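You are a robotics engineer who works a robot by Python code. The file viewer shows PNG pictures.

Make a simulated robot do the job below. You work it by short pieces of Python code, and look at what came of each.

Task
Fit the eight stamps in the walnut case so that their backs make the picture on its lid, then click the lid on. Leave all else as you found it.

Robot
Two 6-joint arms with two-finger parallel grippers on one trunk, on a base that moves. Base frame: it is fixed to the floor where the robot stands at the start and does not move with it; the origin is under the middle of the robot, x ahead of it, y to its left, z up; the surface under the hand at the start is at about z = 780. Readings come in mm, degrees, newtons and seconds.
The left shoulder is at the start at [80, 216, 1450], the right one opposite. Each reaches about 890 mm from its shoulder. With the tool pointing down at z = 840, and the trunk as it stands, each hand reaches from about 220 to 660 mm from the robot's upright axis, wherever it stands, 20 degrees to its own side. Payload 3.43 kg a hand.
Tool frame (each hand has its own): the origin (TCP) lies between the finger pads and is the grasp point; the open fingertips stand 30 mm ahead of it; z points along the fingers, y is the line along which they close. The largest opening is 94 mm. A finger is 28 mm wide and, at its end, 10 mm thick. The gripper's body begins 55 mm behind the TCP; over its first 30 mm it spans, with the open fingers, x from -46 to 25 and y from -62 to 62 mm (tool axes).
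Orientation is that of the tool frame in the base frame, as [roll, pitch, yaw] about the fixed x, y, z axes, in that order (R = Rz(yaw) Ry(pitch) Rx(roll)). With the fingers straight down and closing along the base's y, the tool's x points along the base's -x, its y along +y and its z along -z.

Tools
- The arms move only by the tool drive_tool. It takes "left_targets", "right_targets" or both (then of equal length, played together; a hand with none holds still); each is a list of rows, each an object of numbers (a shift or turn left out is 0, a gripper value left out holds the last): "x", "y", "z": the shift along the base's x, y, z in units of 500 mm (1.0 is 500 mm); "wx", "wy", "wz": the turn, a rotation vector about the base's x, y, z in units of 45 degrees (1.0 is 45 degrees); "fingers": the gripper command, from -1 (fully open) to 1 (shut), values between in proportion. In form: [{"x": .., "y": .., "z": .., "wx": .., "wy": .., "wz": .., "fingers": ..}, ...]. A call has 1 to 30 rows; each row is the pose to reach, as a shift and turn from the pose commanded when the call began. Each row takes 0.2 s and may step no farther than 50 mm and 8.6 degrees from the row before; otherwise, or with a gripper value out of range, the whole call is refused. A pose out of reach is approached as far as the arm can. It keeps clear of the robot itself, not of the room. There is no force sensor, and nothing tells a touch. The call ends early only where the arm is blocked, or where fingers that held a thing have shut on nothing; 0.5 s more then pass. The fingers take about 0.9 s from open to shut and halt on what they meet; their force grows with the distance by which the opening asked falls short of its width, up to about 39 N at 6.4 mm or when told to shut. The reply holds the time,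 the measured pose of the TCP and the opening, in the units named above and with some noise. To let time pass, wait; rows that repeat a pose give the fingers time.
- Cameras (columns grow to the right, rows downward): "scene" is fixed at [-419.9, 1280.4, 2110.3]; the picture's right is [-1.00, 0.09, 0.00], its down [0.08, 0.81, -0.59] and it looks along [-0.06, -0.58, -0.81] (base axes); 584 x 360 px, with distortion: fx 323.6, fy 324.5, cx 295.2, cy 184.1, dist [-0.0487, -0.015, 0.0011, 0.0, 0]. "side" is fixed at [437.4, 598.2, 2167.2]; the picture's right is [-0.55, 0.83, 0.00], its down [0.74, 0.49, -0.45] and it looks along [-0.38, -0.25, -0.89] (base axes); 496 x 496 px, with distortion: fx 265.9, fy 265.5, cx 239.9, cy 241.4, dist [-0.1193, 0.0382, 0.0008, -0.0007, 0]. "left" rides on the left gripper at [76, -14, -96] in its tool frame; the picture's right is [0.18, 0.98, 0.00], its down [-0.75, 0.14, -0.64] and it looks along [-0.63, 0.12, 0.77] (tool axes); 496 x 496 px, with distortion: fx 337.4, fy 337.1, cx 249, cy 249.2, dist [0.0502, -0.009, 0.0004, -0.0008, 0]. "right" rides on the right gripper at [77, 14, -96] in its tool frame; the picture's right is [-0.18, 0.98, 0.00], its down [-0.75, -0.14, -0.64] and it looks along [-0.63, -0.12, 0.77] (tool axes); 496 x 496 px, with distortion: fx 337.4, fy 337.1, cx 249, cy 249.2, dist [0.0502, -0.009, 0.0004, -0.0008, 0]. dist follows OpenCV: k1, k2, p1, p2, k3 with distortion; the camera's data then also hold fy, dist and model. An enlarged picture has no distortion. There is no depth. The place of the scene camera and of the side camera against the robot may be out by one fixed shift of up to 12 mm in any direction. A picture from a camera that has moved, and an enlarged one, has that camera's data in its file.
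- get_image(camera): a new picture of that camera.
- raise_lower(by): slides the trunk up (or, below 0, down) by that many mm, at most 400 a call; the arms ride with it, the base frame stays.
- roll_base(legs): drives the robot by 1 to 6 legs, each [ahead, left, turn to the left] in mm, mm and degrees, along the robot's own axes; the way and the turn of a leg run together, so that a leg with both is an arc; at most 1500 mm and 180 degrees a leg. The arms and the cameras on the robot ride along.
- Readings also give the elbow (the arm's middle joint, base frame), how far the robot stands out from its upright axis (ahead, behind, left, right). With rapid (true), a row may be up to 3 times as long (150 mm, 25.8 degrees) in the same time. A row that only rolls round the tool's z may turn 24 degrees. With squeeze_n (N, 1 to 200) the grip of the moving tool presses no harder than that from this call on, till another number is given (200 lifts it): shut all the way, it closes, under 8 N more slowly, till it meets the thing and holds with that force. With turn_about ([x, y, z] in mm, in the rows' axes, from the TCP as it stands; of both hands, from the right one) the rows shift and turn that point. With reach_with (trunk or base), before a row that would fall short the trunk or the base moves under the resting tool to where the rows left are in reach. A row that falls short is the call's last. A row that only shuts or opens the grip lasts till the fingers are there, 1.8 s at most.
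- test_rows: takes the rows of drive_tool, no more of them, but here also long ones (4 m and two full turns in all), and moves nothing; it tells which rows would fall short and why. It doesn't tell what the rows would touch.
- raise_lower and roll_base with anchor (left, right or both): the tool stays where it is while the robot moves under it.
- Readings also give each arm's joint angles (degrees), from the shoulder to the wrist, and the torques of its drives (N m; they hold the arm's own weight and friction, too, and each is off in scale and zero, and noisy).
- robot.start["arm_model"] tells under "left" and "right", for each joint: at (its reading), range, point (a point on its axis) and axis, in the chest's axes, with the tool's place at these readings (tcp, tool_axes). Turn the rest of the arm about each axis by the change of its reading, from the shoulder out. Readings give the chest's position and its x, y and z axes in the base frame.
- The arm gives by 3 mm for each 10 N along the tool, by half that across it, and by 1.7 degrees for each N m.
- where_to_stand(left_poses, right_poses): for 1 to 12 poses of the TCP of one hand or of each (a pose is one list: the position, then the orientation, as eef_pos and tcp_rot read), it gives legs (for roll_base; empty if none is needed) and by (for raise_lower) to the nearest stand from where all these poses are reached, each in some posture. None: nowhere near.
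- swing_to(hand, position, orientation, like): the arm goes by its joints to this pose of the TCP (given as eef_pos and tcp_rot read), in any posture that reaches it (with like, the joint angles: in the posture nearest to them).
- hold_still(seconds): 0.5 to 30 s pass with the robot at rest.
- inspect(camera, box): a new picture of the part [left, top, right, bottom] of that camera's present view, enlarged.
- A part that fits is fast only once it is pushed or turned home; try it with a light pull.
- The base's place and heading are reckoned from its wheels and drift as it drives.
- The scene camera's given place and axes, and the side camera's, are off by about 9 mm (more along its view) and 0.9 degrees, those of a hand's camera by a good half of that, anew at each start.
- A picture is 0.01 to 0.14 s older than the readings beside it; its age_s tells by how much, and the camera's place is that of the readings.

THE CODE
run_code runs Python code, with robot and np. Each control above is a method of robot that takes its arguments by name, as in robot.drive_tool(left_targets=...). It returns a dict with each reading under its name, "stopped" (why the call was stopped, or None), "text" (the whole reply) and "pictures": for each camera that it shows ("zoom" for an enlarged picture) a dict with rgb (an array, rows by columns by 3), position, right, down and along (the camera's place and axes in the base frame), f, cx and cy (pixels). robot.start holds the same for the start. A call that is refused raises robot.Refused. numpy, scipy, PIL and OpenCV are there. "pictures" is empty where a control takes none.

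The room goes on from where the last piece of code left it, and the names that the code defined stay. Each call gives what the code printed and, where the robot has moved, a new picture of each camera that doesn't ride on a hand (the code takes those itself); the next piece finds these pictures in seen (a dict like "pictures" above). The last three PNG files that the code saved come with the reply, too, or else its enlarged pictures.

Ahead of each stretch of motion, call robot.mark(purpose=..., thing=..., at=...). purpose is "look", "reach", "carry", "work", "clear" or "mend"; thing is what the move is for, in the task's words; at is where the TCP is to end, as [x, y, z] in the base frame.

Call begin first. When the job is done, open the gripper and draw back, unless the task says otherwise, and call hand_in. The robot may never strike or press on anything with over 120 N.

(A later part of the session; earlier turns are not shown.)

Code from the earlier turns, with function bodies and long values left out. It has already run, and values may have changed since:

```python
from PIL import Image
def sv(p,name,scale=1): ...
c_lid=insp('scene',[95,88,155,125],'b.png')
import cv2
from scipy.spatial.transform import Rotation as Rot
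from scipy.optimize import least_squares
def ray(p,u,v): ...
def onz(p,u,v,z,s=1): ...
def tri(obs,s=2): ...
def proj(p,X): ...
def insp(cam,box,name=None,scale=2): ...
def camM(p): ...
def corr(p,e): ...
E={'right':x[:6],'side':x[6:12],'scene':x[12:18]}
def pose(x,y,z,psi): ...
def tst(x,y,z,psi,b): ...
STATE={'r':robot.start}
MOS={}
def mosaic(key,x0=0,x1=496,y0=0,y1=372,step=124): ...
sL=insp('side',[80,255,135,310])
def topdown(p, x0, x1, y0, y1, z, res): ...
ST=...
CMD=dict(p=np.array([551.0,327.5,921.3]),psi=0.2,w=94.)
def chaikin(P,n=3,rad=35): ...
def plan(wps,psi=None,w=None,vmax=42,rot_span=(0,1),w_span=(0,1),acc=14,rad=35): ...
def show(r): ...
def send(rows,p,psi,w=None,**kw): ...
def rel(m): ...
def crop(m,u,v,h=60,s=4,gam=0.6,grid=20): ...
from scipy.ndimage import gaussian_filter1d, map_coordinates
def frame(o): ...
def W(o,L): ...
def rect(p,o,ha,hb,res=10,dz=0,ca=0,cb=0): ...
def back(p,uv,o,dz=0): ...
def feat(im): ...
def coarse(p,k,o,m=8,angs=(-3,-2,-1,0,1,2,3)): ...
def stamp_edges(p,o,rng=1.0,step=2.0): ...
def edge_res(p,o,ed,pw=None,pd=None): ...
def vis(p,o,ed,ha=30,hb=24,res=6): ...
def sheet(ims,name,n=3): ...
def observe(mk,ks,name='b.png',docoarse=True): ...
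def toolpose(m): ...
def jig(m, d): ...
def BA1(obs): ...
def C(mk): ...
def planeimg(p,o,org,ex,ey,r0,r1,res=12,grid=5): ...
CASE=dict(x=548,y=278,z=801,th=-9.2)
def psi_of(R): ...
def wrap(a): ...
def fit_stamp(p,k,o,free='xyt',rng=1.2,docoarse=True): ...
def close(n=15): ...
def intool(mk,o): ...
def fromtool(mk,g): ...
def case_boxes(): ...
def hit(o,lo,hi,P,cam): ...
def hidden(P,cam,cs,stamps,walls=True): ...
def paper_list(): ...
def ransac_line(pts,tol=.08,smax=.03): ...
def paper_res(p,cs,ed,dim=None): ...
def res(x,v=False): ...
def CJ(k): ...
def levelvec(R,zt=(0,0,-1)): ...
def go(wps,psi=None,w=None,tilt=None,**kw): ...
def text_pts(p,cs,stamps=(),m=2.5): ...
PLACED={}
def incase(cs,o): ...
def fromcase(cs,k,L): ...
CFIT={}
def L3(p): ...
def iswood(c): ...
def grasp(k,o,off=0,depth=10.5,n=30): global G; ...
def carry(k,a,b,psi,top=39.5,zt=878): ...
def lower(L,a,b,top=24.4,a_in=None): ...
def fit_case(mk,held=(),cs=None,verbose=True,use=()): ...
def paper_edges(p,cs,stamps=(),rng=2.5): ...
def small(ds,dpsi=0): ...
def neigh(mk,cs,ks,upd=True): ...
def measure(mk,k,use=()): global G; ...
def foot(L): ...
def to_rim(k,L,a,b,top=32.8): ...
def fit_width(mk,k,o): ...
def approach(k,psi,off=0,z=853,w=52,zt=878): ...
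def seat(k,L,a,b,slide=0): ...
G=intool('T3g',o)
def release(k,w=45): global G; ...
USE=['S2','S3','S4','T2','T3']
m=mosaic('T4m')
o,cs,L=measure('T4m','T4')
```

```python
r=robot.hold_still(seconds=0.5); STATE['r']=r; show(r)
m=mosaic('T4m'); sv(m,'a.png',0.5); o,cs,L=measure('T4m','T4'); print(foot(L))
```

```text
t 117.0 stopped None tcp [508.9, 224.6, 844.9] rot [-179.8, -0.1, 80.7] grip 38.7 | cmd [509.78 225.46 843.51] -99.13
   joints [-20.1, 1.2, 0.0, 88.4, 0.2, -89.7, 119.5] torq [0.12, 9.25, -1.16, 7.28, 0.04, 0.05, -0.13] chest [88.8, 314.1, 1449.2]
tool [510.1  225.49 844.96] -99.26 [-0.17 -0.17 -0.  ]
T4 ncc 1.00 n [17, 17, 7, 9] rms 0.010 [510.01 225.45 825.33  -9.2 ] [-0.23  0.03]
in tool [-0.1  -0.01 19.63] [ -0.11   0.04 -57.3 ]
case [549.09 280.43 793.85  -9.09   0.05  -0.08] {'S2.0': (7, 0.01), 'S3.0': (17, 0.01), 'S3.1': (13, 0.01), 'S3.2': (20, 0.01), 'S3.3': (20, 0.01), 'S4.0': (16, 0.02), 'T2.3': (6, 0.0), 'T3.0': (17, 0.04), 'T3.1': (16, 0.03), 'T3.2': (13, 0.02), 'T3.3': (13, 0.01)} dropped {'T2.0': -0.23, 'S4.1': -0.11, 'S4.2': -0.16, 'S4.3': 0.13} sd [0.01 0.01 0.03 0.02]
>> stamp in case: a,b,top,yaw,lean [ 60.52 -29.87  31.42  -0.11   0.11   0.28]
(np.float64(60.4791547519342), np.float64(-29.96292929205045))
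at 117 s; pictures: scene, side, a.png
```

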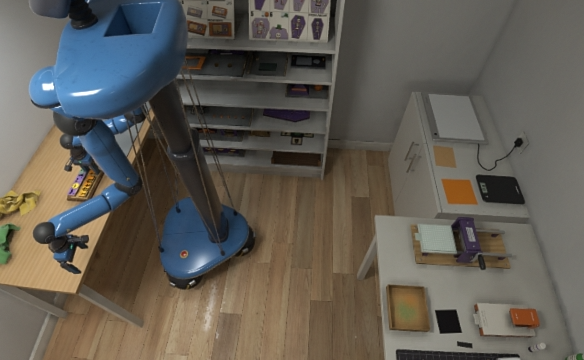

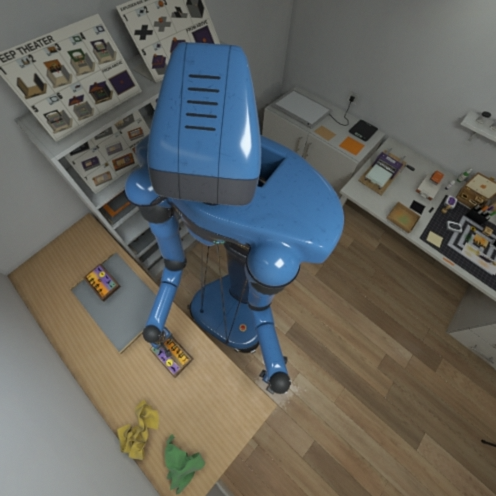

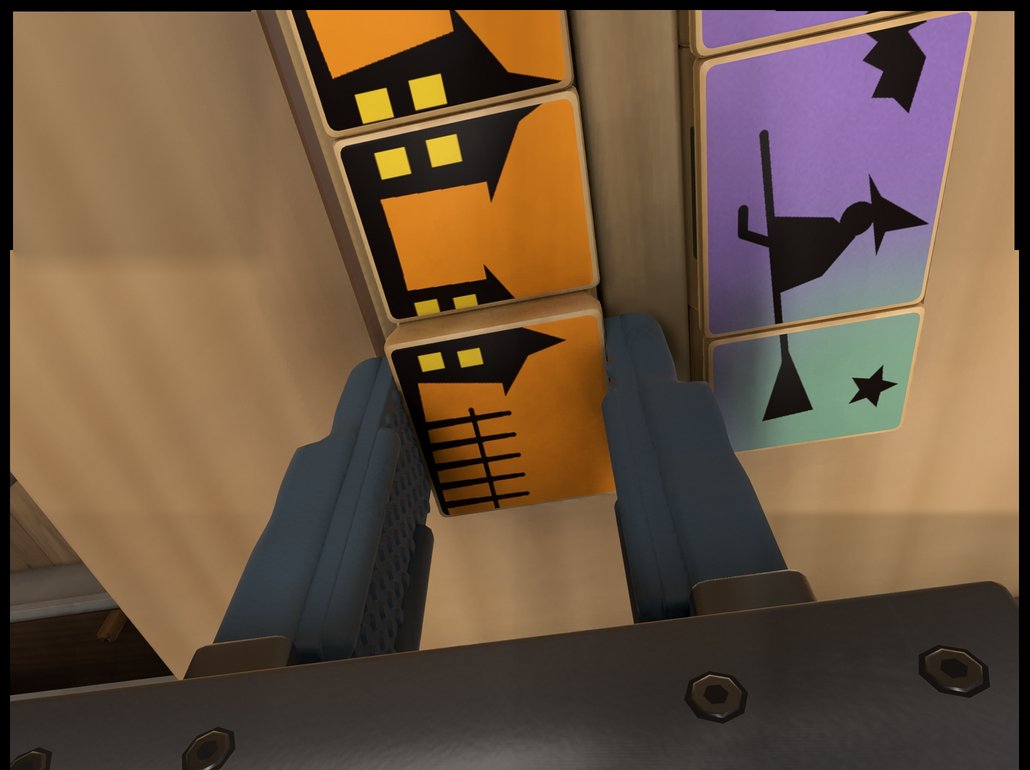

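```python
small([[0.1,.4,-.3],[0.1,.4,-1.5],[0.1,.4,-3.6]])
m=mosaic('T4e'); sv(m,'a.png',0.5); o,cs,L=measure('T4e','T4'); print(foot(L))
assert L[2]<29.6
small([[0,0,24.9-L[2]]])
release('T4')
```

```text
t 117.8 stopped None tcp [510.7, 223.5, 841.2] rot [-179.7, -0.1, 80.7] grip 38.7 | cmd [510.15 225.3  839.91] -99.13
   joints [-19.8, 1.4, 0.0, 87.5, 0.3, -89.0, 119.3] torq [0.28, 9.19, -1.32, 7.36, -0.01, 0.17, -0.13] chest [88.5, 314.2, 1449.2]
tool [510.16 223.42 840.62] -99.17 [-0.27 -0.37 -0.  ]
T4 ncc 1.00 n [17, 17, 7, 7] rms 0.012 [510.01 223.41 820.98  -9.12] [-0.45  0.09]
in tool [-0.11 -0.01 19.64] [ -0.12   0.04 -57.3 ]
case [547.69 279.41 792.9   -9.    -0.08  -0.02] {'S2.0': (7, 0.01), 'S3.0': (17, 0.02), 'S3.1': (12, 0.01), 'S3.2': (20, 0.02), 'S3.3': (20, 0.03), 'S4.0': (15, 0.02), 'T2.3': (6, 0.01), 'T3.0': (17, 0.03), 'T3.1': (16, 0.02), 'T3.2': (13, 0.01), 'T3.3': (13, 0.01)} dropped {'T2.0': -0.24, 'S4.2': -0.18, 'S4.1': -0.11} sd [0.01 0.01 0.03 0.02]
>> stamp in case: a,b,top,yaw,lean [ 61.22 -28.5   28.03  -0.12   0.11   0.37]
(np.float64(61.18099772124562), np.float64(-28.62503510496665))
t 118.3 stopped None tcp [510.5, 223.8, 837.5] rot [-179.7, 0.0, 80.7] grip 38.7 | cmd [510.15 225.3  836.78] -99.13
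   joints [-19.9, 1.5, 0.0, 86.8, 0.2, -88.5, 119.3] torq [0.05, 8.88, -1.28, 7.42, 0.06, 0.26, -0.14] chest [88.7, 314.1, 1449.2]
t 119.3 stopped None tcp [510.7, 223.8, 837.1] rot [-179.7, 0.0, 80.7] grip 44.8 | cmd [510.15 225.3  836.78] -99.13
   joints [-19.9, 1.6, 0.0, 86.7, 0.2, -88.4, 119.3] torq [0.08, 9.19, -1.2, 7.19, 0.04, 0.04, -0.15] chest [88.8, 314.1, 1449.2]
T4 ncc 0.88 n [17, 17, 18, 17] rms 0.009 [512.26 223.24 817.65  -9.24] [0.05 0.04]
case [547.84 279.56 793.1   -9.11   0.14  -0.05] {'S2.0': (8, 0.01), 'S3.0': (16, 0.01), 'S3.1': (14, 0.02), 'S3.3': (10, 0.0), 'S4.0': (11, 0.02), 'T3.0': (16, 0.03), 'T3.1': (16, 0.03)} dropped {'T2.0': -0.24, 'S4.1': -0.12} sd [0.03 0.04 0.09 0.03]
>> released [ 61.26 -26.16  24.56  -0.13   0.09   0.1 ]
at 119 s; pictures: scene, side, a.png, b.png
```

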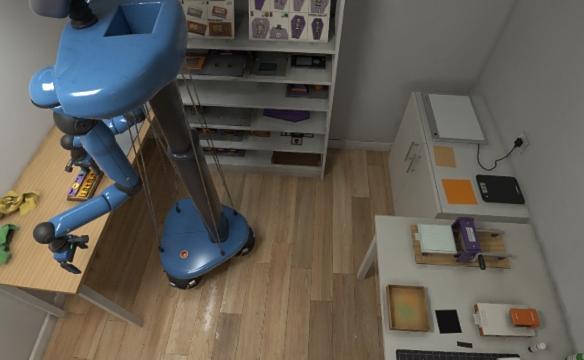

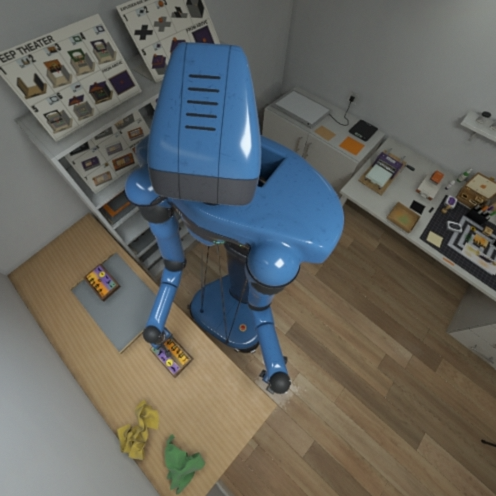

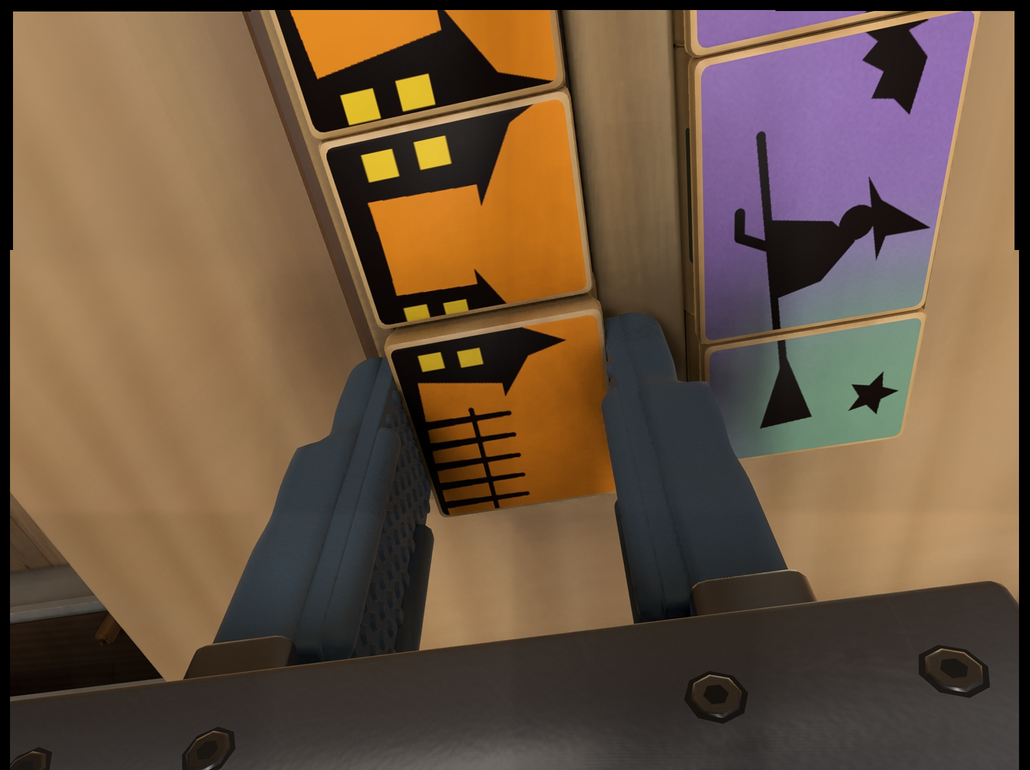

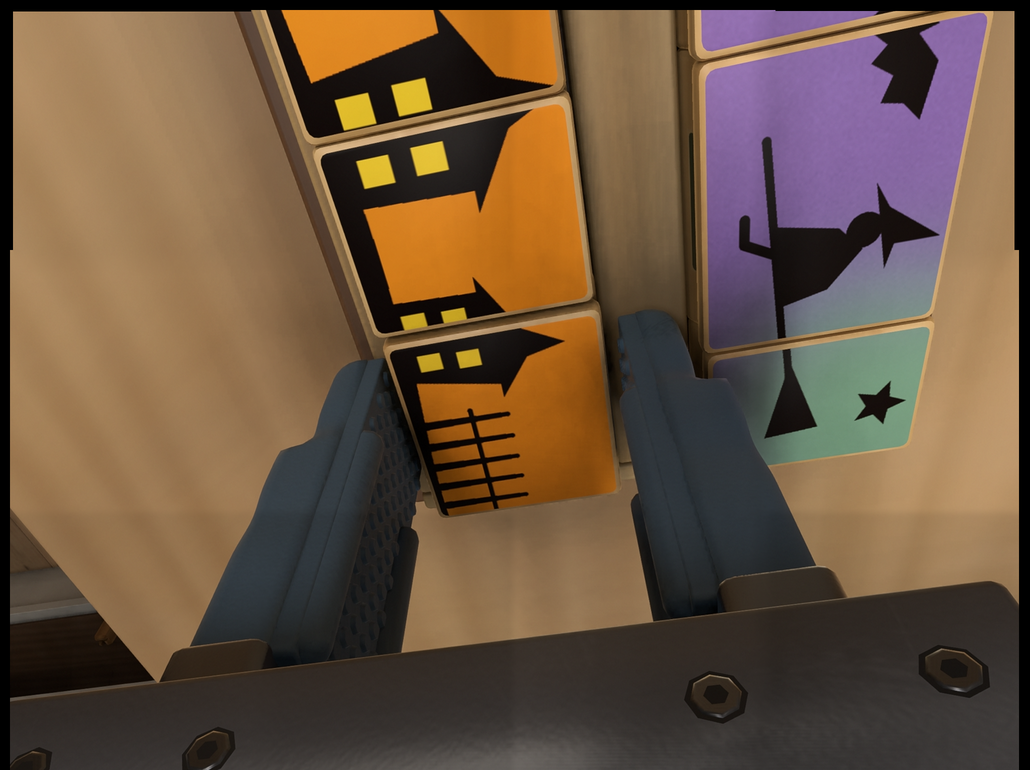

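```python
o,ed=fit_stamp(C('T4r'),'T4',dict(ST['T4'],**fromtool('T4r',G)),'xytzr'); cs=fit_case('T4r',[o],cs=dict(CASE,x=550.0),use=USE); PLACED['T4']=incase(cs,o)[:4]; print(PLACED['T4'])
LID=dict(x=482.4,y=-277,z=819,th=171.1)
robot.mark(purpose='reach',thing='lid',at=[482,-277,852])
p=CMD['p']
go([[p[0],p[1],893],[482.4,-276,893],[482.4,-276,877]],psi=-188.9,w=32,rot_span=(.07,.97),w_span=(.2,.3),rad=22)
m=mosaic('Lh'); sv(m,'a.png',0.5); R,t=toolpose(m); print(t,psi_of(R),levelvec(R))
z4=insp('side',[147,324,202,379]); z4c=corr(z4,E['side'])
A=rect(z4c,dict(CASE,x=546.5,z=820),100,66,5); B=rect(corr(sL,E['side']),dict(x=480.4,y=-275.6,z=821,th=171.1),100,66,5)
Image.fromarray(np.vstack([A,B])).save('b.png')
```

```text
T4 ncc 0.88 n [17, 17, 18, 17] rms 0.009 [512.26 223.24 817.65  -9.24] [0.05 0.04]
case [550.31 279.18 793.17  -9.13   0.1   -0.03] {'S2.0': (8, 0.01), 'S3.0': (17, 0.01), 'S3.1': (13, 0.01), 'S3.2': (20, 0.01), 'S3.3': (20, 0.01), 'S4.0': (12, 0.02), 'T2.3': (6, 0.0), 'T3.0': (17, 0.04), 'T3.1': (16, 0.03), 'T3.2': (13, 0.02), 'T3.3': (13, 0.01)} dropped {'T2.0': -0.22, 'S4.1': -0.11, 'S4.2': -0.15} sd [0.01 0.01 0.03 0.02]
[ 61.28 -28.65  24.5   -0.11]
17 rows
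t 123.0 stopped None tcp [481.2, -277.4, 878.8] rot [-179.7, 0.0, -9.0] grip 32.2 | cmd [ 482.4 -276.   877. ] -188.9
   joints [50.7, 22.4, 0.0, 66.2, 0.3, -88.9, 138.5] torq [-0.11, 14.69, -1.23, 7.08, 0.0, -0.02, -0.09] chest [88.8, 314.0, 1449.2]
[ 482.16 -277.11  880.22] 170.9893402070941 [-0.29  0.17  0.  ]
at 123 s; pictures: scene, side, a.png, b.png
```

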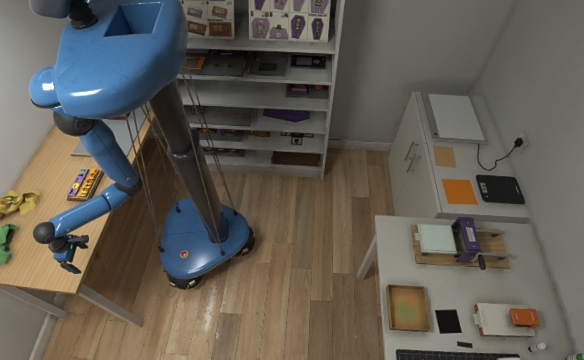

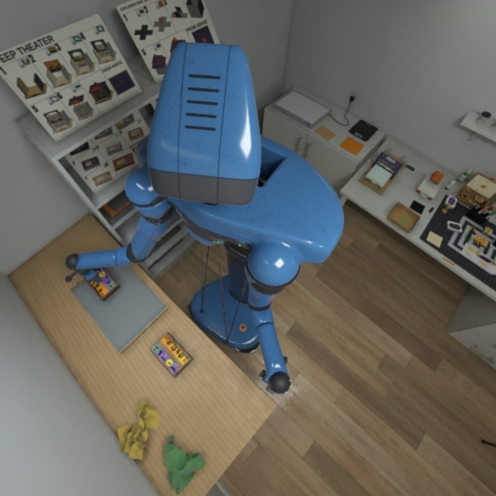

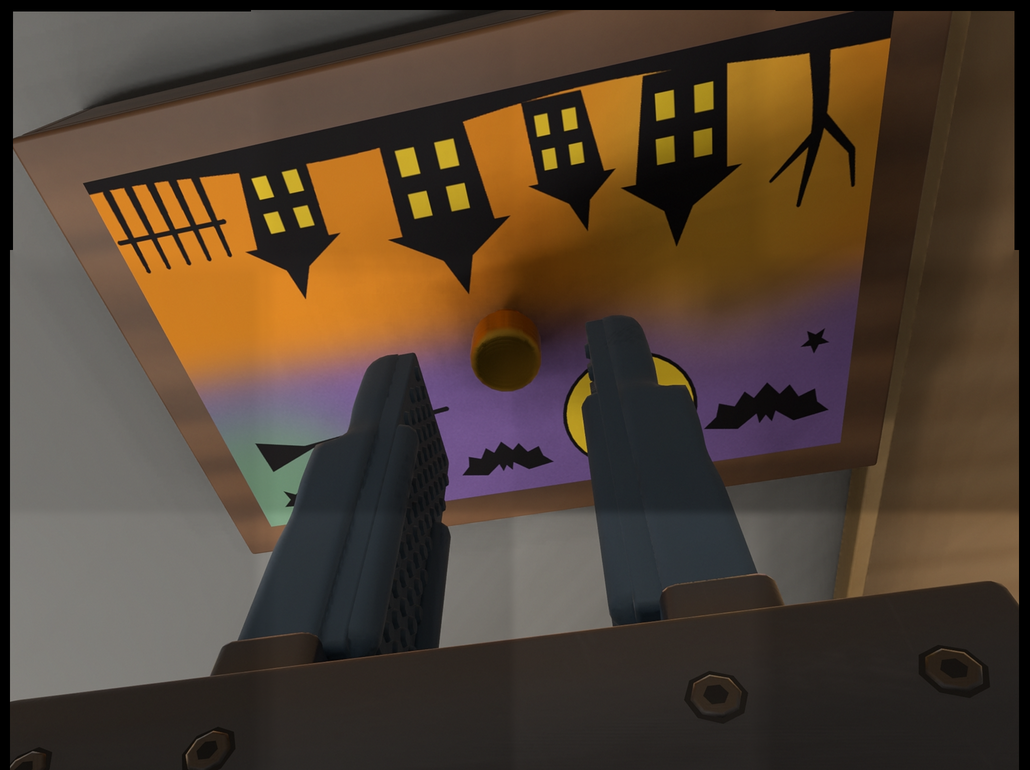

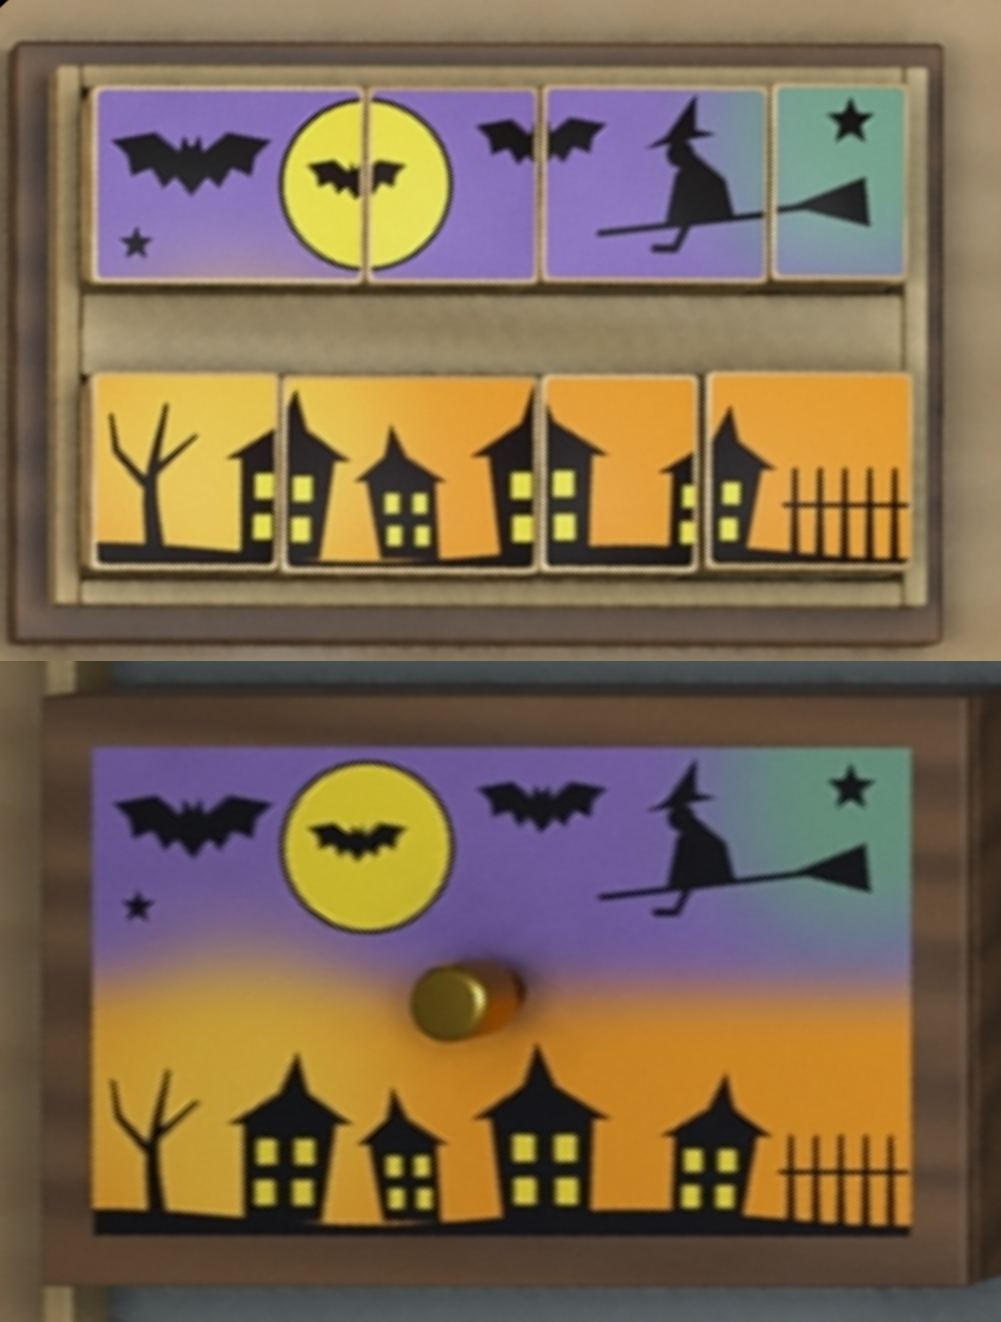

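```python
LP=[164.,98.3]
def gen_edges(p,o,hw,hd,rng,dz=0,step=3):
    out=[]; t=np.arange(-rng-.5,rng+.501,.05)
    for side,(n,h,l) in enumerate([((1,0),hw,hd),((-1,0),hw,hd),((0,1),hd,hw),((0,-1),hd,hw)]):
        n=np.array(n,float); e=np.array([-n[1],n[0]]); pts=[]
        for s in np.arange(-l+2,l-1.9,step):
            L=(n[None,None]*(h+t)[:,None,None]+e[None,None]*(s+np.linspace(-.8,.8,7))[None,:,None]).reshape(-1,2)
            uv=proj(p,W(o,np.c_[L,np.full(len(L),dz)])).astype(np.float32).reshape(len(t),7,2)
            if uv.min()<28 or uv[...,0].max()>2025 or (uv[...,1]+.12*uv[...,0]).max()>1385: continue
            c=cv2.remap(p['rgb'],uv[...,0],uv[...,1],cv2.INTER_LINEAR).astype(float).mean(1)
            g=np.linalg.norm(gaussian_filter1d(c,2,axis=0,order=1),axis=1); i=8+np.argmax(g[8:-8])
            if g[i]<2: continue
            d=.5*(g[i-1]-g[i+1])/(g[i-1]-2*g[i]+g[i+1]-1e-9); pts.append((s,t[i]+np.clip(d,-1,1)*.05))
        if len(pts)<4: continue
        for s,tt in ransac_line(np.array(pts),.08,.04): out.append((side,*proj(p,W(o,np.r_[n*(h+tt)+e*s,dz]))[0]))
    return np.array(out).reshape(-1,3)
def fit_lid(mk,o,freed=False,rng=3.5):
    p=C(mk)
    for rg in (rng,1):
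        ed=gen_edges(p,o,LP[0]/2,LP[1]/2,rg); f=lambda x:dict(x=x[0],y=x[1],z=x[2],th=x[3],tilt=x[4:6].copy())
        x0=np.r_[o['x'],o['y'],o['z'],o['th'],o.get('tilt',[0,0]),LP[1]]
        s=least_squares(lambda x:np.r_[edge_res(p,f(x),ed,LP[0],x[6] if freed else LP[1])/.05,(x-x0)/3],x0,loss='soft_l1'); o=f(s.x)
        if freed: LP[1]=s.x[6]
    print('lid',s.x,np.bincount(ed[:,0].astype(int),minlength=4),'rms %.3f'%np.sqrt(np.mean(edge_res(p,o,ed,*LP)**2))); return o
ol=fit_lid('Lh',LID,True); print(intool('Lh',ol))
Image.fromarray(planeimg(C('Lh'),ol,[0,0,0],[1,0,0],[0,1,0],(-100,100),(-70,70),7,10)).save('a.png')
k1=planeimg(C('Lh'),ol,[0,0,0],[1,0,0],[0,0,1],(-15,15),(-20,40),10,5)
k2=planeimg(corr(c_lid,E['scene']),dict(x=480.4,y=-275.6,z=821,th=171.1),[0,0,0],[0,1,0],[0,0,1],(-15,15),(-20,40),10,5)
Image.fromarray(np.hstack([k1,k2])).save('b.png')
cs=CFIT['T1p']
Image.fromarray(planeimg(C('T1p'),cs,[-89,0,0],[0,1,0],[0,0,1],(-70,70),(-40,30),9,5)).save('c.png')
```

```text
lid [ 484.11 -275.93  819.58  171.18   -0.15    0.01   97.94] [32 32 27 48] rms 0.010
(array([[-0.  , -1.  , -0.  ],
       [-1.  ,  0.  , -0.01],
       [ 0.01,  0.  , -1.  ]]), array([ 1.61, -1.15, 60.65]))
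at 123 s; pictures: a.png, b.png, c.png
```

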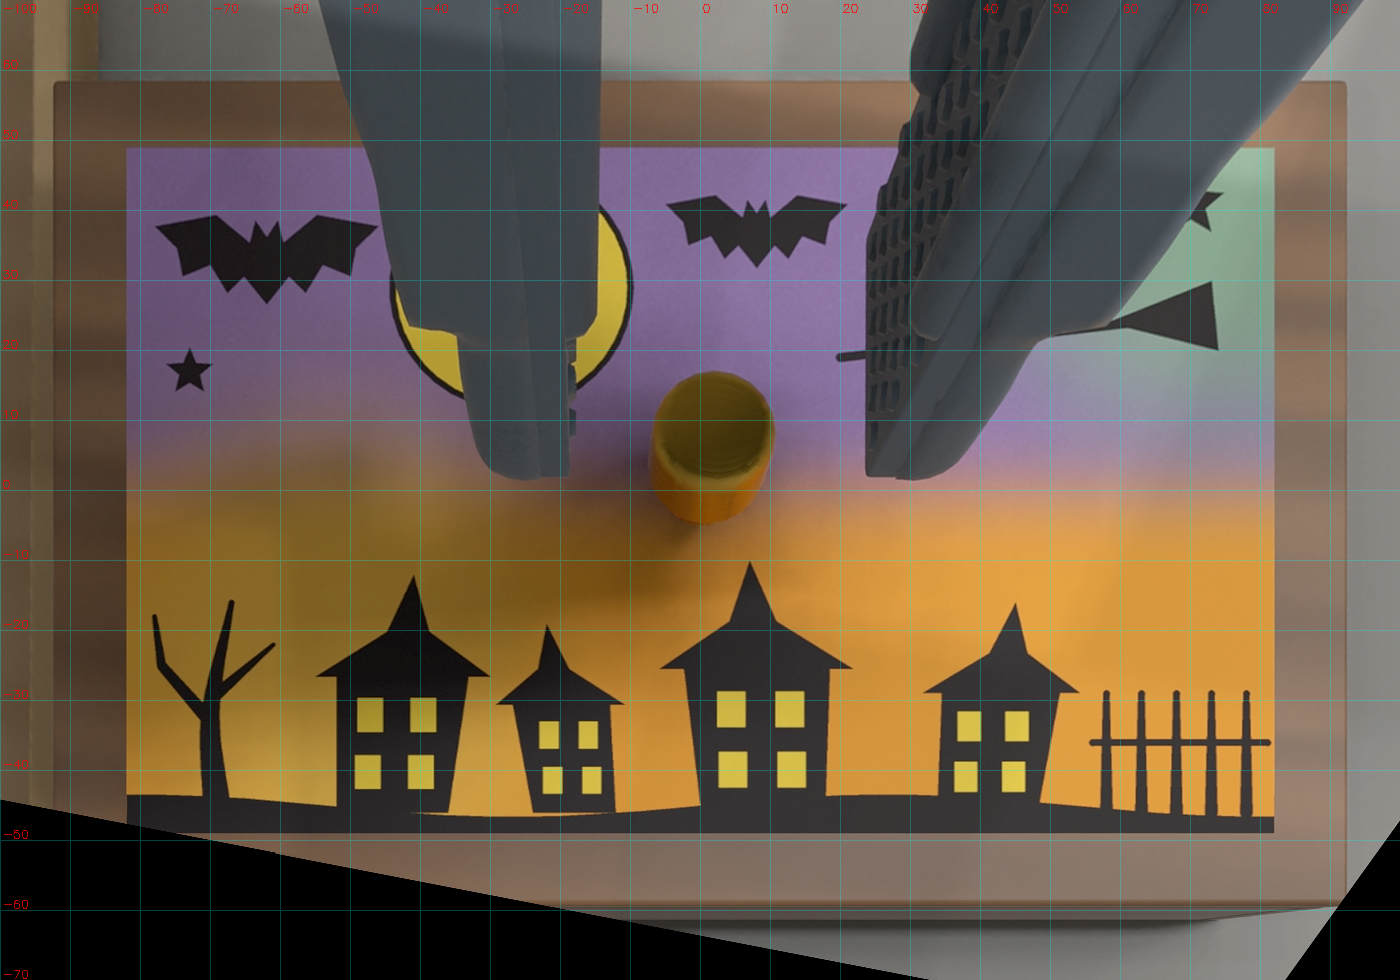

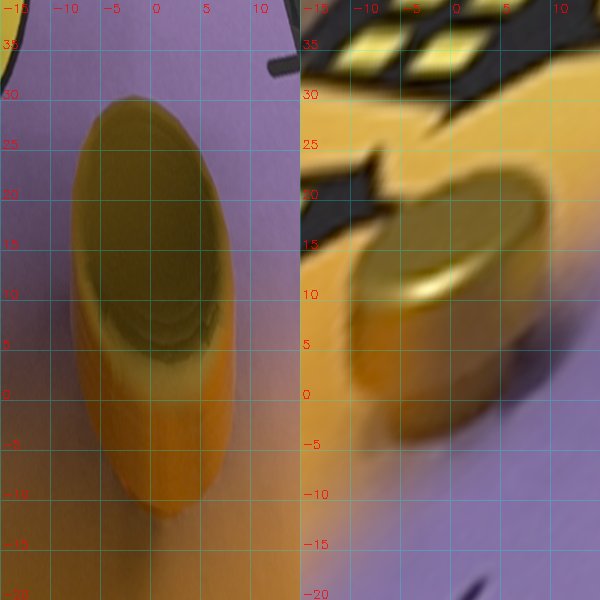

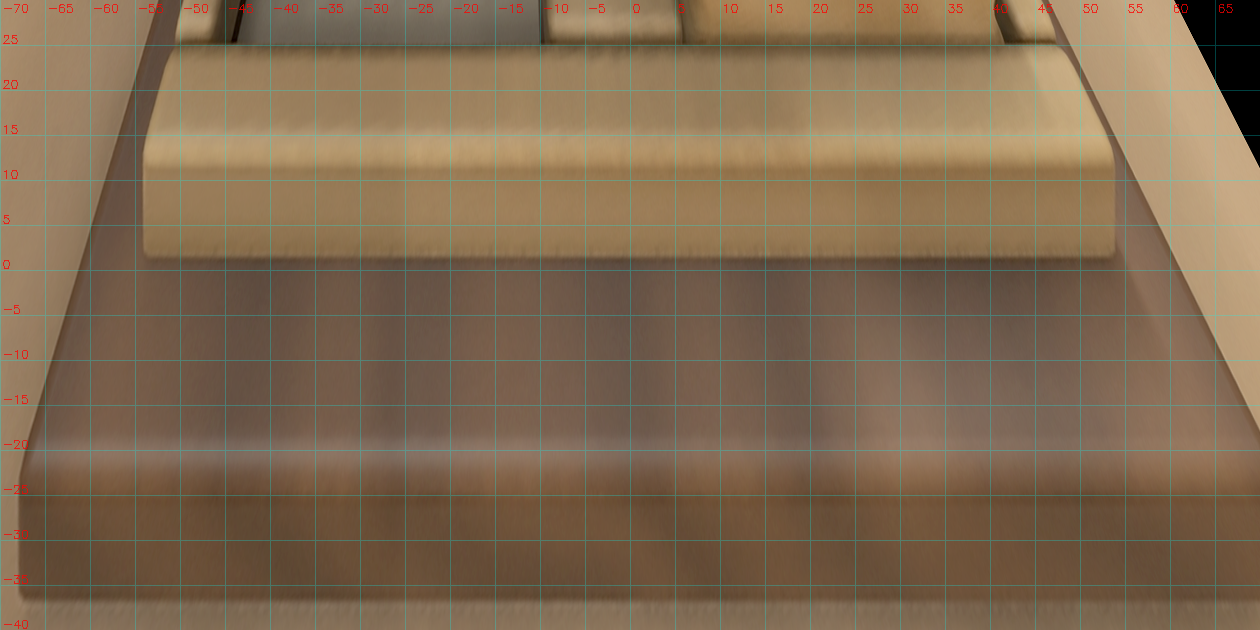

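```python
R,t=toolpose(MOS['Lh']); d=W(ol,[0,0,33.2])[0]-t; print(d)
go([CMD['p']+[d[0],d[1],-10],CMD['p']+d],psi=CMD['psi']+.15,vmax=15,acc=6,rad=4)
r=close(39)
m=mosaic('Lg'); sv(m,'a.png',0.5); R,t=toolpose(m); print(t,psi_of(R),levelvec(R))
ol=fit_lid('Lg',ol); GL=intool('Lg',ol); print(GL[1],GL[0]*57.3)
```

```text
[  1.86   1.21 -27.44]
5 rows
t 124.3 stopped None tcp [484.2, -275.1, 852.2] rot [-179.7, 0.0, -8.9] grip 32.2 | cmd [ 484.26 -274.79  849.56] -188.75
   joints [50.2, 23.6, 0.0, 59.2, 0.2, -83.0, 138.9] torq [-0.02, 15.73, -1.4, 7.02, 0.1, 0.13, -0.12] chest [88.8, 313.9, 1449.2]
t 125.0 stopped None tcp [484.4, -275.2, 852.0] rot [-179.7, 0.0, -8.9] grip 14.3 | cmd [ 484.26 -274.79  849.56] -188.75
   joints [50.2, 23.7, 0.0, 59.0, 0.2, -82.9, 138.9] torq [0.0, 14.86, -1.36, 7.13, 0.01, -0.02, -0.08] chest [88.8, 314.0, 1449.2]
[ 485.43 -276.25  851.48] 171.0339807901089 [-0.24  0.1   0.  ]
lid [ 483.7  -275.94  819.35  171.14   -0.07   -0.05   97.94] [32 32 27 54] rms 0.009
[-1.8   0.1  32.13] [[ -0.11 -57.3   -0.01]
 [-57.3    0.11  -0.21]
 [  0.21   0.01 -57.3 ]]
at 125 s; pictures: scene, side, a.png
```

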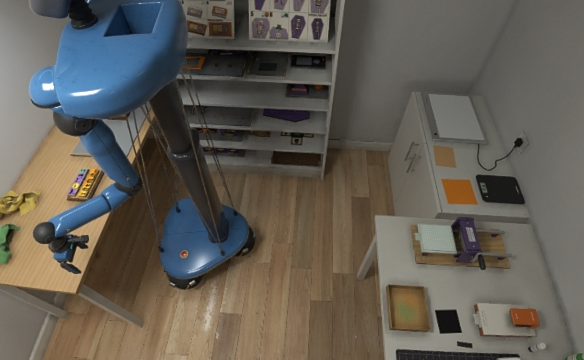

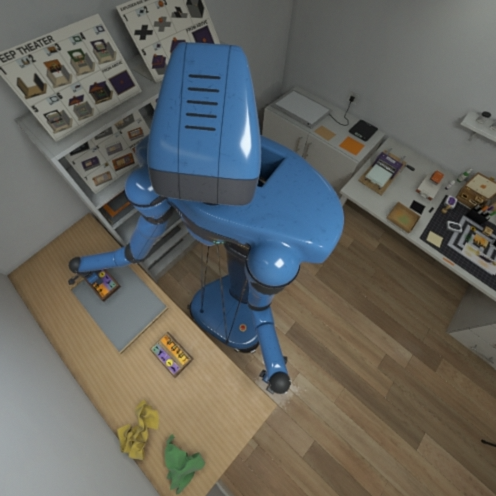

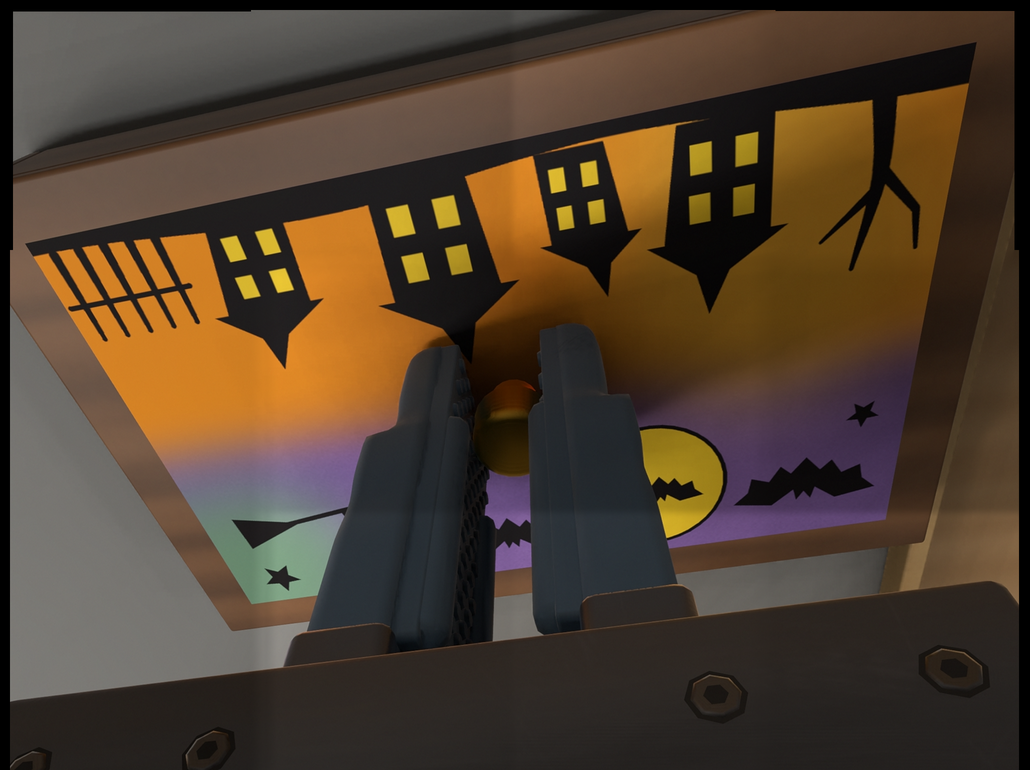

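```python
CASE.update(x=550.2,y=279.5,z=793.4,th=-9.13)
psi=CASE['th']-.1
Rt=Rot.from_euler('xyz',[180,0,180+psi],degrees=True).as_matrix()
t=W(CASE,[0,0,61])[0]-Rt@GL[1]+[0,1.2,-.5]; p=CMD['p']; print(t)
robot.mark(purpose='carry',thing='lid',at=L3([t[0],t[1],858]))
go([[p[0],p[1],903],[t[0],t[1],903],t],psi=psi,rot_span=(.05,.96),rad=20)
m=mosaic('Lp'); sv(m,'a.png',0.5); R,t=toolpose(m); print(t,psi_of(R),levelvec(R))
ol=fit_lid('Lp',fromtool('Lp',GL)); GL=intool('Lp',ol); print(GL[1],GL[0]*57.3)
z5=insp('side',[147,324,202,379],'b.png'); c5=insp('scene',[54,165,114,202],'c.png')
```

```text
[548.41 280.89 886.03]
26 rows
t 130.7 stopped None tcp [548.2, 278.4, 885.6] rot [-180.0, 0.2, 170.7] grip 14.3 | cmd [548.41 280.89 886.03] -9.23
   joints [-25.3, 10.1, 0.0, 85.0, -0.1, -95.1, 34.8] torq [0.57, 11.72, -1.28, 7.38, 0.15, 0.14, -0.18] chest [88.8, 313.9, 1449.2]
[549.76 279.59 886.52] -9.407077340476548 [-0.06 -0.04 -0.  ]
lid [551.52 279.44 854.38  -9.3   -0.06   0.26  97.94] [32 32 27 54] rms 0.009
[-1.8   0.1  32.13] [[ -0.11 -57.3   -0.01]
 [-57.3    0.11  -0.21]
 [  0.21   0.01 -57.3 ]]
at 131 s; pictures: scene, side, a.png, b.png, c.png
```

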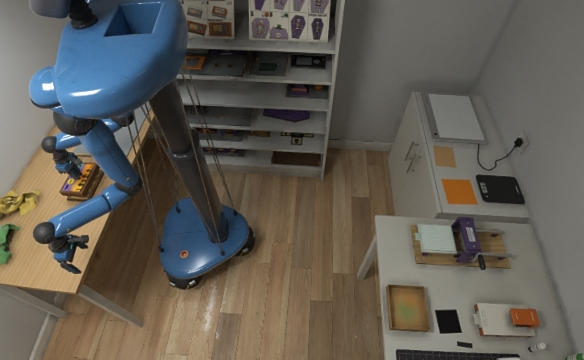

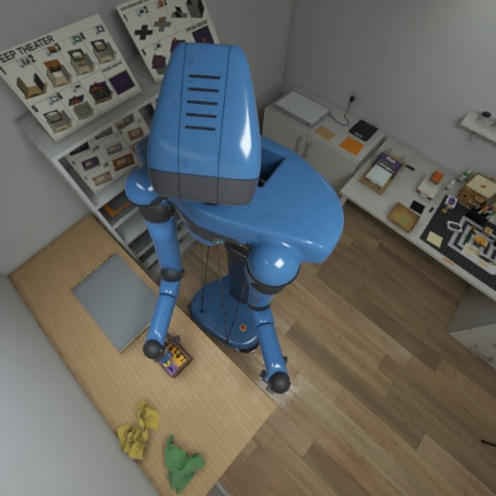

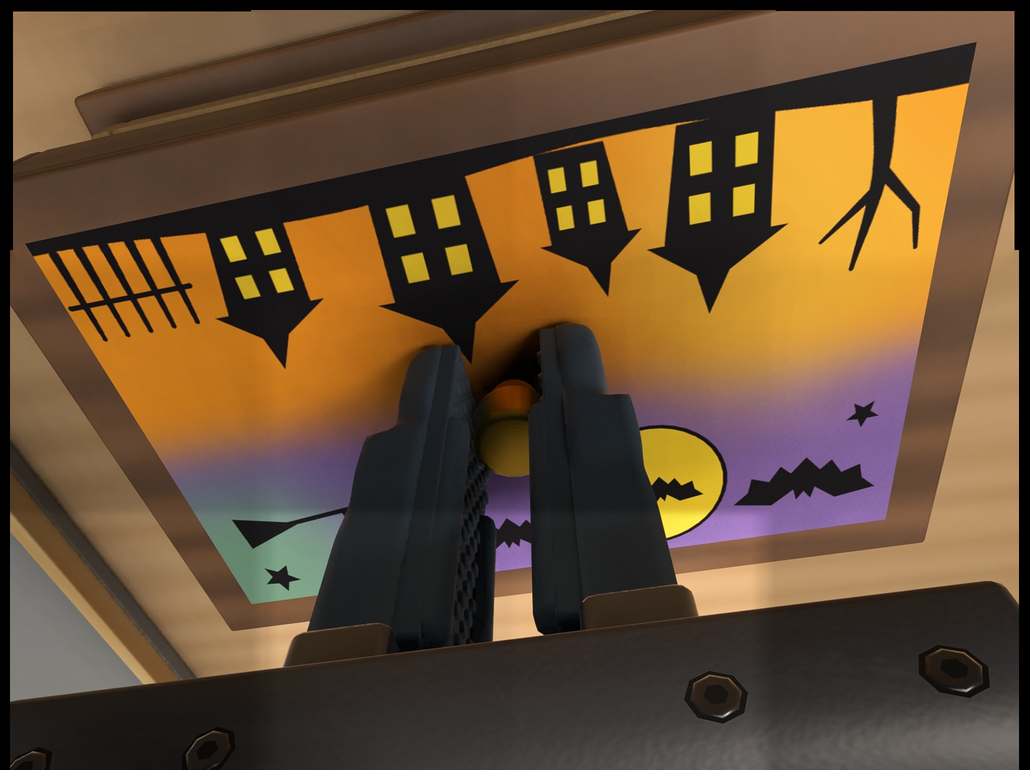

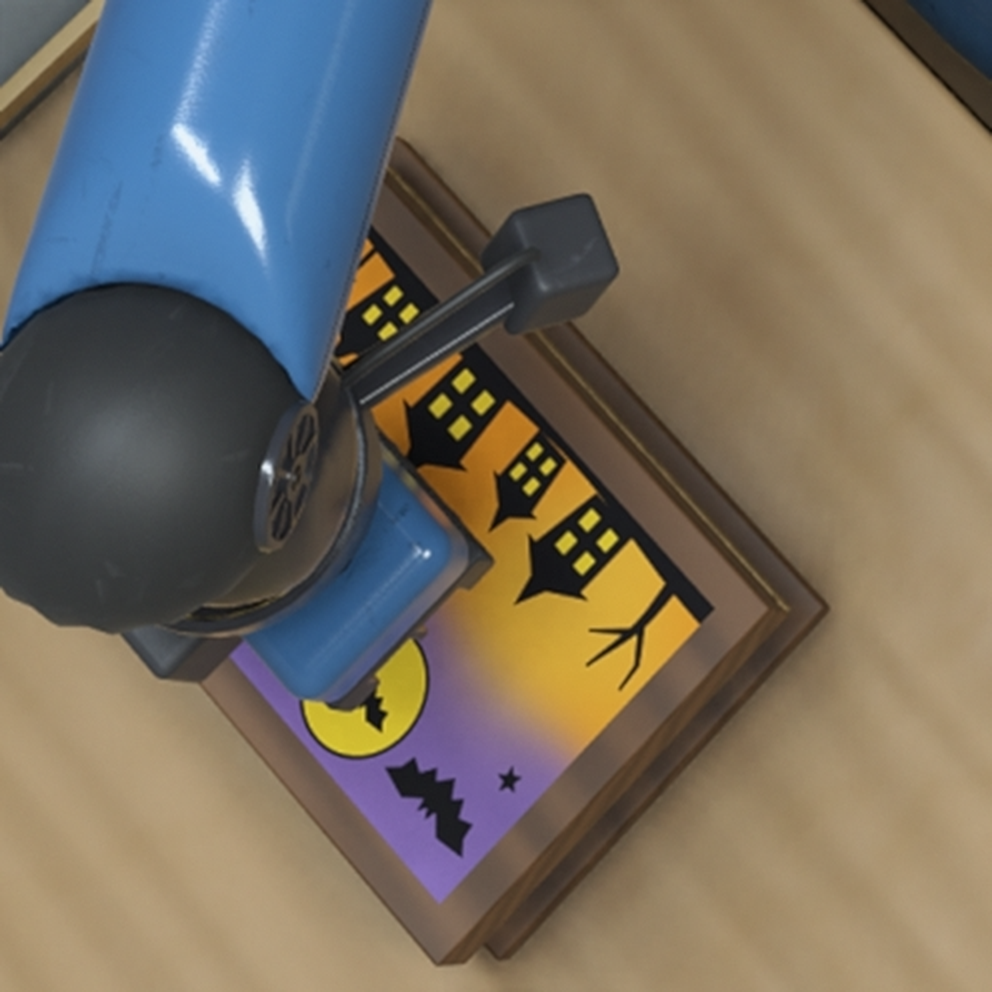

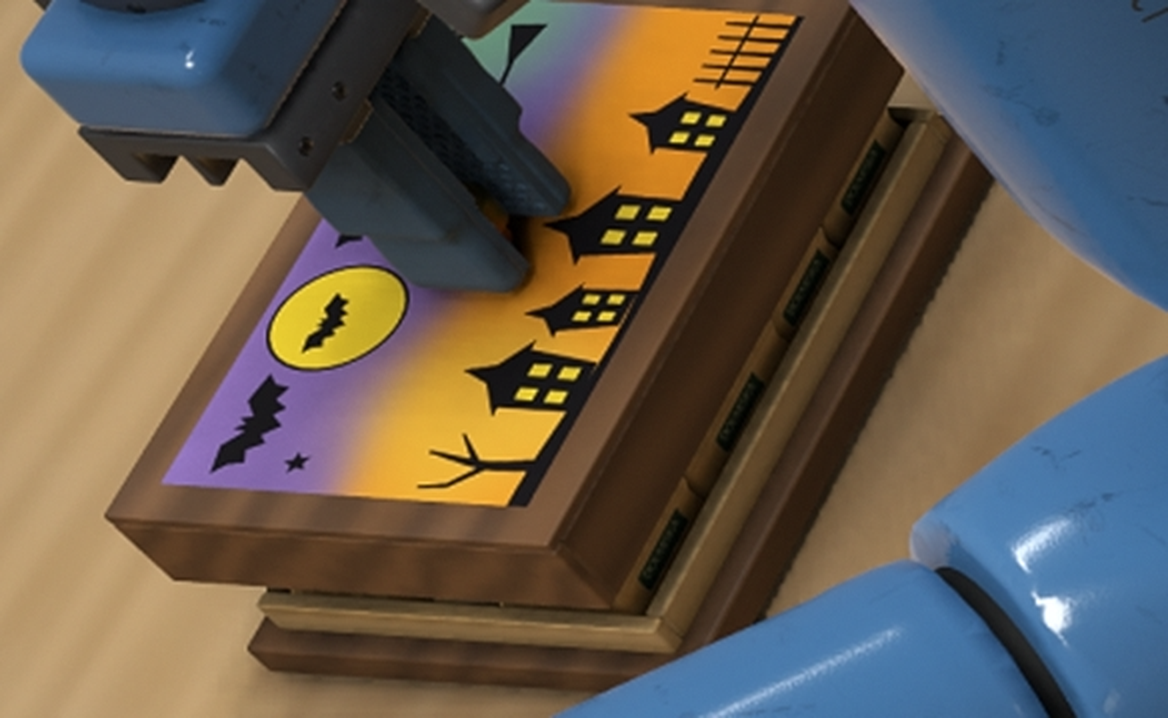

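```python
BASE=dict(A=95.,B=61.,r=1.0,zt=-.3,zb=-12.5)
def sil(camL,ax,s,bs):
    # where the base's outline appears in the floor plane
    H=bs['A'] if ax==0 else bs['B']; c=s*camL[ax]; r=bs['r']
    zc=bs['zt']-r if c<H else bs['zb']+r
    k=(H-c)/(camL[2]-zc); return s*(H-r+r*np.hypot(1,k)+k*zc)
def base_edges(p,cs,rng=1.5):
    R,c=frame(cs); camL=(p['position']-c)@R; t=np.arange(-rng-.7,rng+.701,.05); out=[]
    for side,(ax,s) in enumerate([(0,1),(0,-1),(1,1),(1,-1)]):
        n=np.eye(2)[ax]; e=np.eye(2)[1-ax]; h=sil(camL,ax,s,BASE); l=59.3 if ax==0 else 88; pts=[]
        for q in np.arange(-l,l,.7 if ax==0 else 2.5):
            L=(n[None,None]*(h+s*t)[:,None,None]+e[None,None]*(q+np.linspace(-.4,.4,5))[None,:,None]).reshape(-1,2)
            uv=proj(p,W(cs,L)).astype(np.float32).reshape(len(t),5,2)
            if uv.min()<28 or uv[...,0].max()>2025 or (uv[...,1]+.12*uv[...,0]).max()>1385: continue
            c_=cv2.remap(p['rgb'],uv[...,0],uv[...,1],cv2.INTER_LINEAR).astype(float).mean(1); y=c_.mean(1)
            g=gaussian_filter1d(y,2,order=1); i=12+np.argmax(g[12:-12]); ci,co=c_[i-8],c_[i+10]
            if not(ci.mean()<.8*co.mean() and ci[0]>ci[1]*1.27 and ci[1]>ci[2] and iswood(co)): continue
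            d=.5*(g[i-1]-g[i+1])/(g[i-1]-2*g[i]+g[i+1]-1e-9); pts.append((q,t[i]+np.clip(d,-1,1)*.05))
        if len(pts)<4: continue
        pts=np.array(pts)
        if len(pts)>60: pts=pts[::len(pts)//40]
        for q,tt in ransac_line(pts,.07,.015): out.append((side,*proj(p,W(cs,n*(h+s*tt)+e*q))[0]))
    return np.array(out).reshape(-1,3)
SD=[(0,1),(0,-1),(1,1),(1,-1)]; rows=[]
for mk in ['case0','drop','S1l','S1p','S1d','S2p','S3p','S4p','T1p','T1r','T2p','T3p','T3r','T4p']:
    p=C(mk); cs=CFIT[mk]; ed=base_edges(p,cs); R,c=frame(cs); camL=(p['position']-c)@R
    for sd in set(ed[:,0].astype(int)):
        ax,s=SD[sd]; e=ed[ed[:,0]==sd]
        if len(e)<8: continue
        v=back(p,e[:,1:],cs)[:,ax].mean(); H=95 if ax==0 else 61
        rows.append((camL,ax,s,v)); print(mk,(ax,s),len(e),'slope %.2f'%((H-s*camL[ax])/camL[2]),'seen %.2f'%(s*v),'res %.2f'%(s*(v-sil(camL,ax,s,BASE))))
ks=['A','B','r','zt','zb']; x0=np.array([BASE[k] for k in ks])
s=least_squares(lambda x:np.r_[[(v-sil(c,ax,s_,dict(zip(ks,x))))/.08 for c,ax,s_,v in rows],(x-x0)/[1,1,.5,.3,2]],x0,loss='cauchy'); print(s.x,s.fun*.08)
BASE=dict(zip(ks,s.x))
```

```text
case0 (0, -1) 43 slope 0.19 seen 95.22 res 0.45
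case0 (1, -1) 13 slope -0.08 seen 63.18 res 1.35
drop (0, 1) 38 slope -0.04 seen 95.93 res 0.44
drop (0, -1) 33 slope 1.03 seen 95.72 res 1.62
drop (1, 1) 42 slope 0.46 seen 61.21 res 0.71
drop (1, -1) 47 slope 0.17 seen 61.56 res 0.77
S1l (0, 1) 59 slope -0.05 seen 95.55 res -0.01
S1p (0, -1) 41 slope 0.72 seen 92.78 res -1.51
S1p (1, 1) 23 slope 0.29 seen 61.41 res 0.74
S1p (1, -1) 33 slope 0.48 seen 61.23 res 0.74
S1d (0, -1) 25 slope 0.79 seen 93.12 res -1.14
S1d (1, 1) 26 slope 0.33 seen 61.37 res 0.75
S1d (1, -1) 32 slope 0.52 seen 61.20 res 0.75
S2p (1, 1) 10 slope 0.11 seen 61.60 res 0.74
S3p (0, 1) 27 slope 0.85 seen 93.17 res -1.04
T1p (0, -1) 41 slope -0.27 seen 98.22 res 0.29
T1p (1, 1) 50 slope 0.49 seen 61.25 res 0.77
T1p (1, -1) 32 slope 0.29 seen 61.38 res 0.72
T1r (0, -1) 40 slope -0.31 seen 98.50 res 0.21
T1r (1, -1) 26 slope 0.33 seen 61.37 res 0.75
T2p (0, -1) 13 slope 0.98 seen 95.68 res 1.55
T2p (1, -1) 22 slope 0.11 seen 61.64 res 0.78
T3p (0, 1) 45 slope -0.03 seen 95.76 res 0.47
T3p (1, -1) 22 slope 0.10 seen 61.66 res 0.79
T3r (0, 1) 41 slope -0.01 seen 95.57 res 0.47
T3r (1, -1) 21 slope 0.12 seen 61.65 res 0.80
T4p (1, 1) 29 slope 0.43 seen 61.29 res 0.76
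T4p (1, -1) 27 slope 0.29 seen 61.40 res 0.73
[ 95.49  61.79   1.14  -0.3  -11.79] [ 0.02 -0.66  0.01 -1.21 -0.03 -0.   -0.44  1.94 -0.01 -0.01  1.56 -0.   -0.01 -0.03 -1.46 -0.02  0.03  0.03  0.03 -0.   -1.13 -0.01  0.03 -0.02
  0.01 -0.03  0.02  0.03  0.04  0.06  0.02 -0.    0.03]
at 131 s; pictures: none, as the robot has not moved
```

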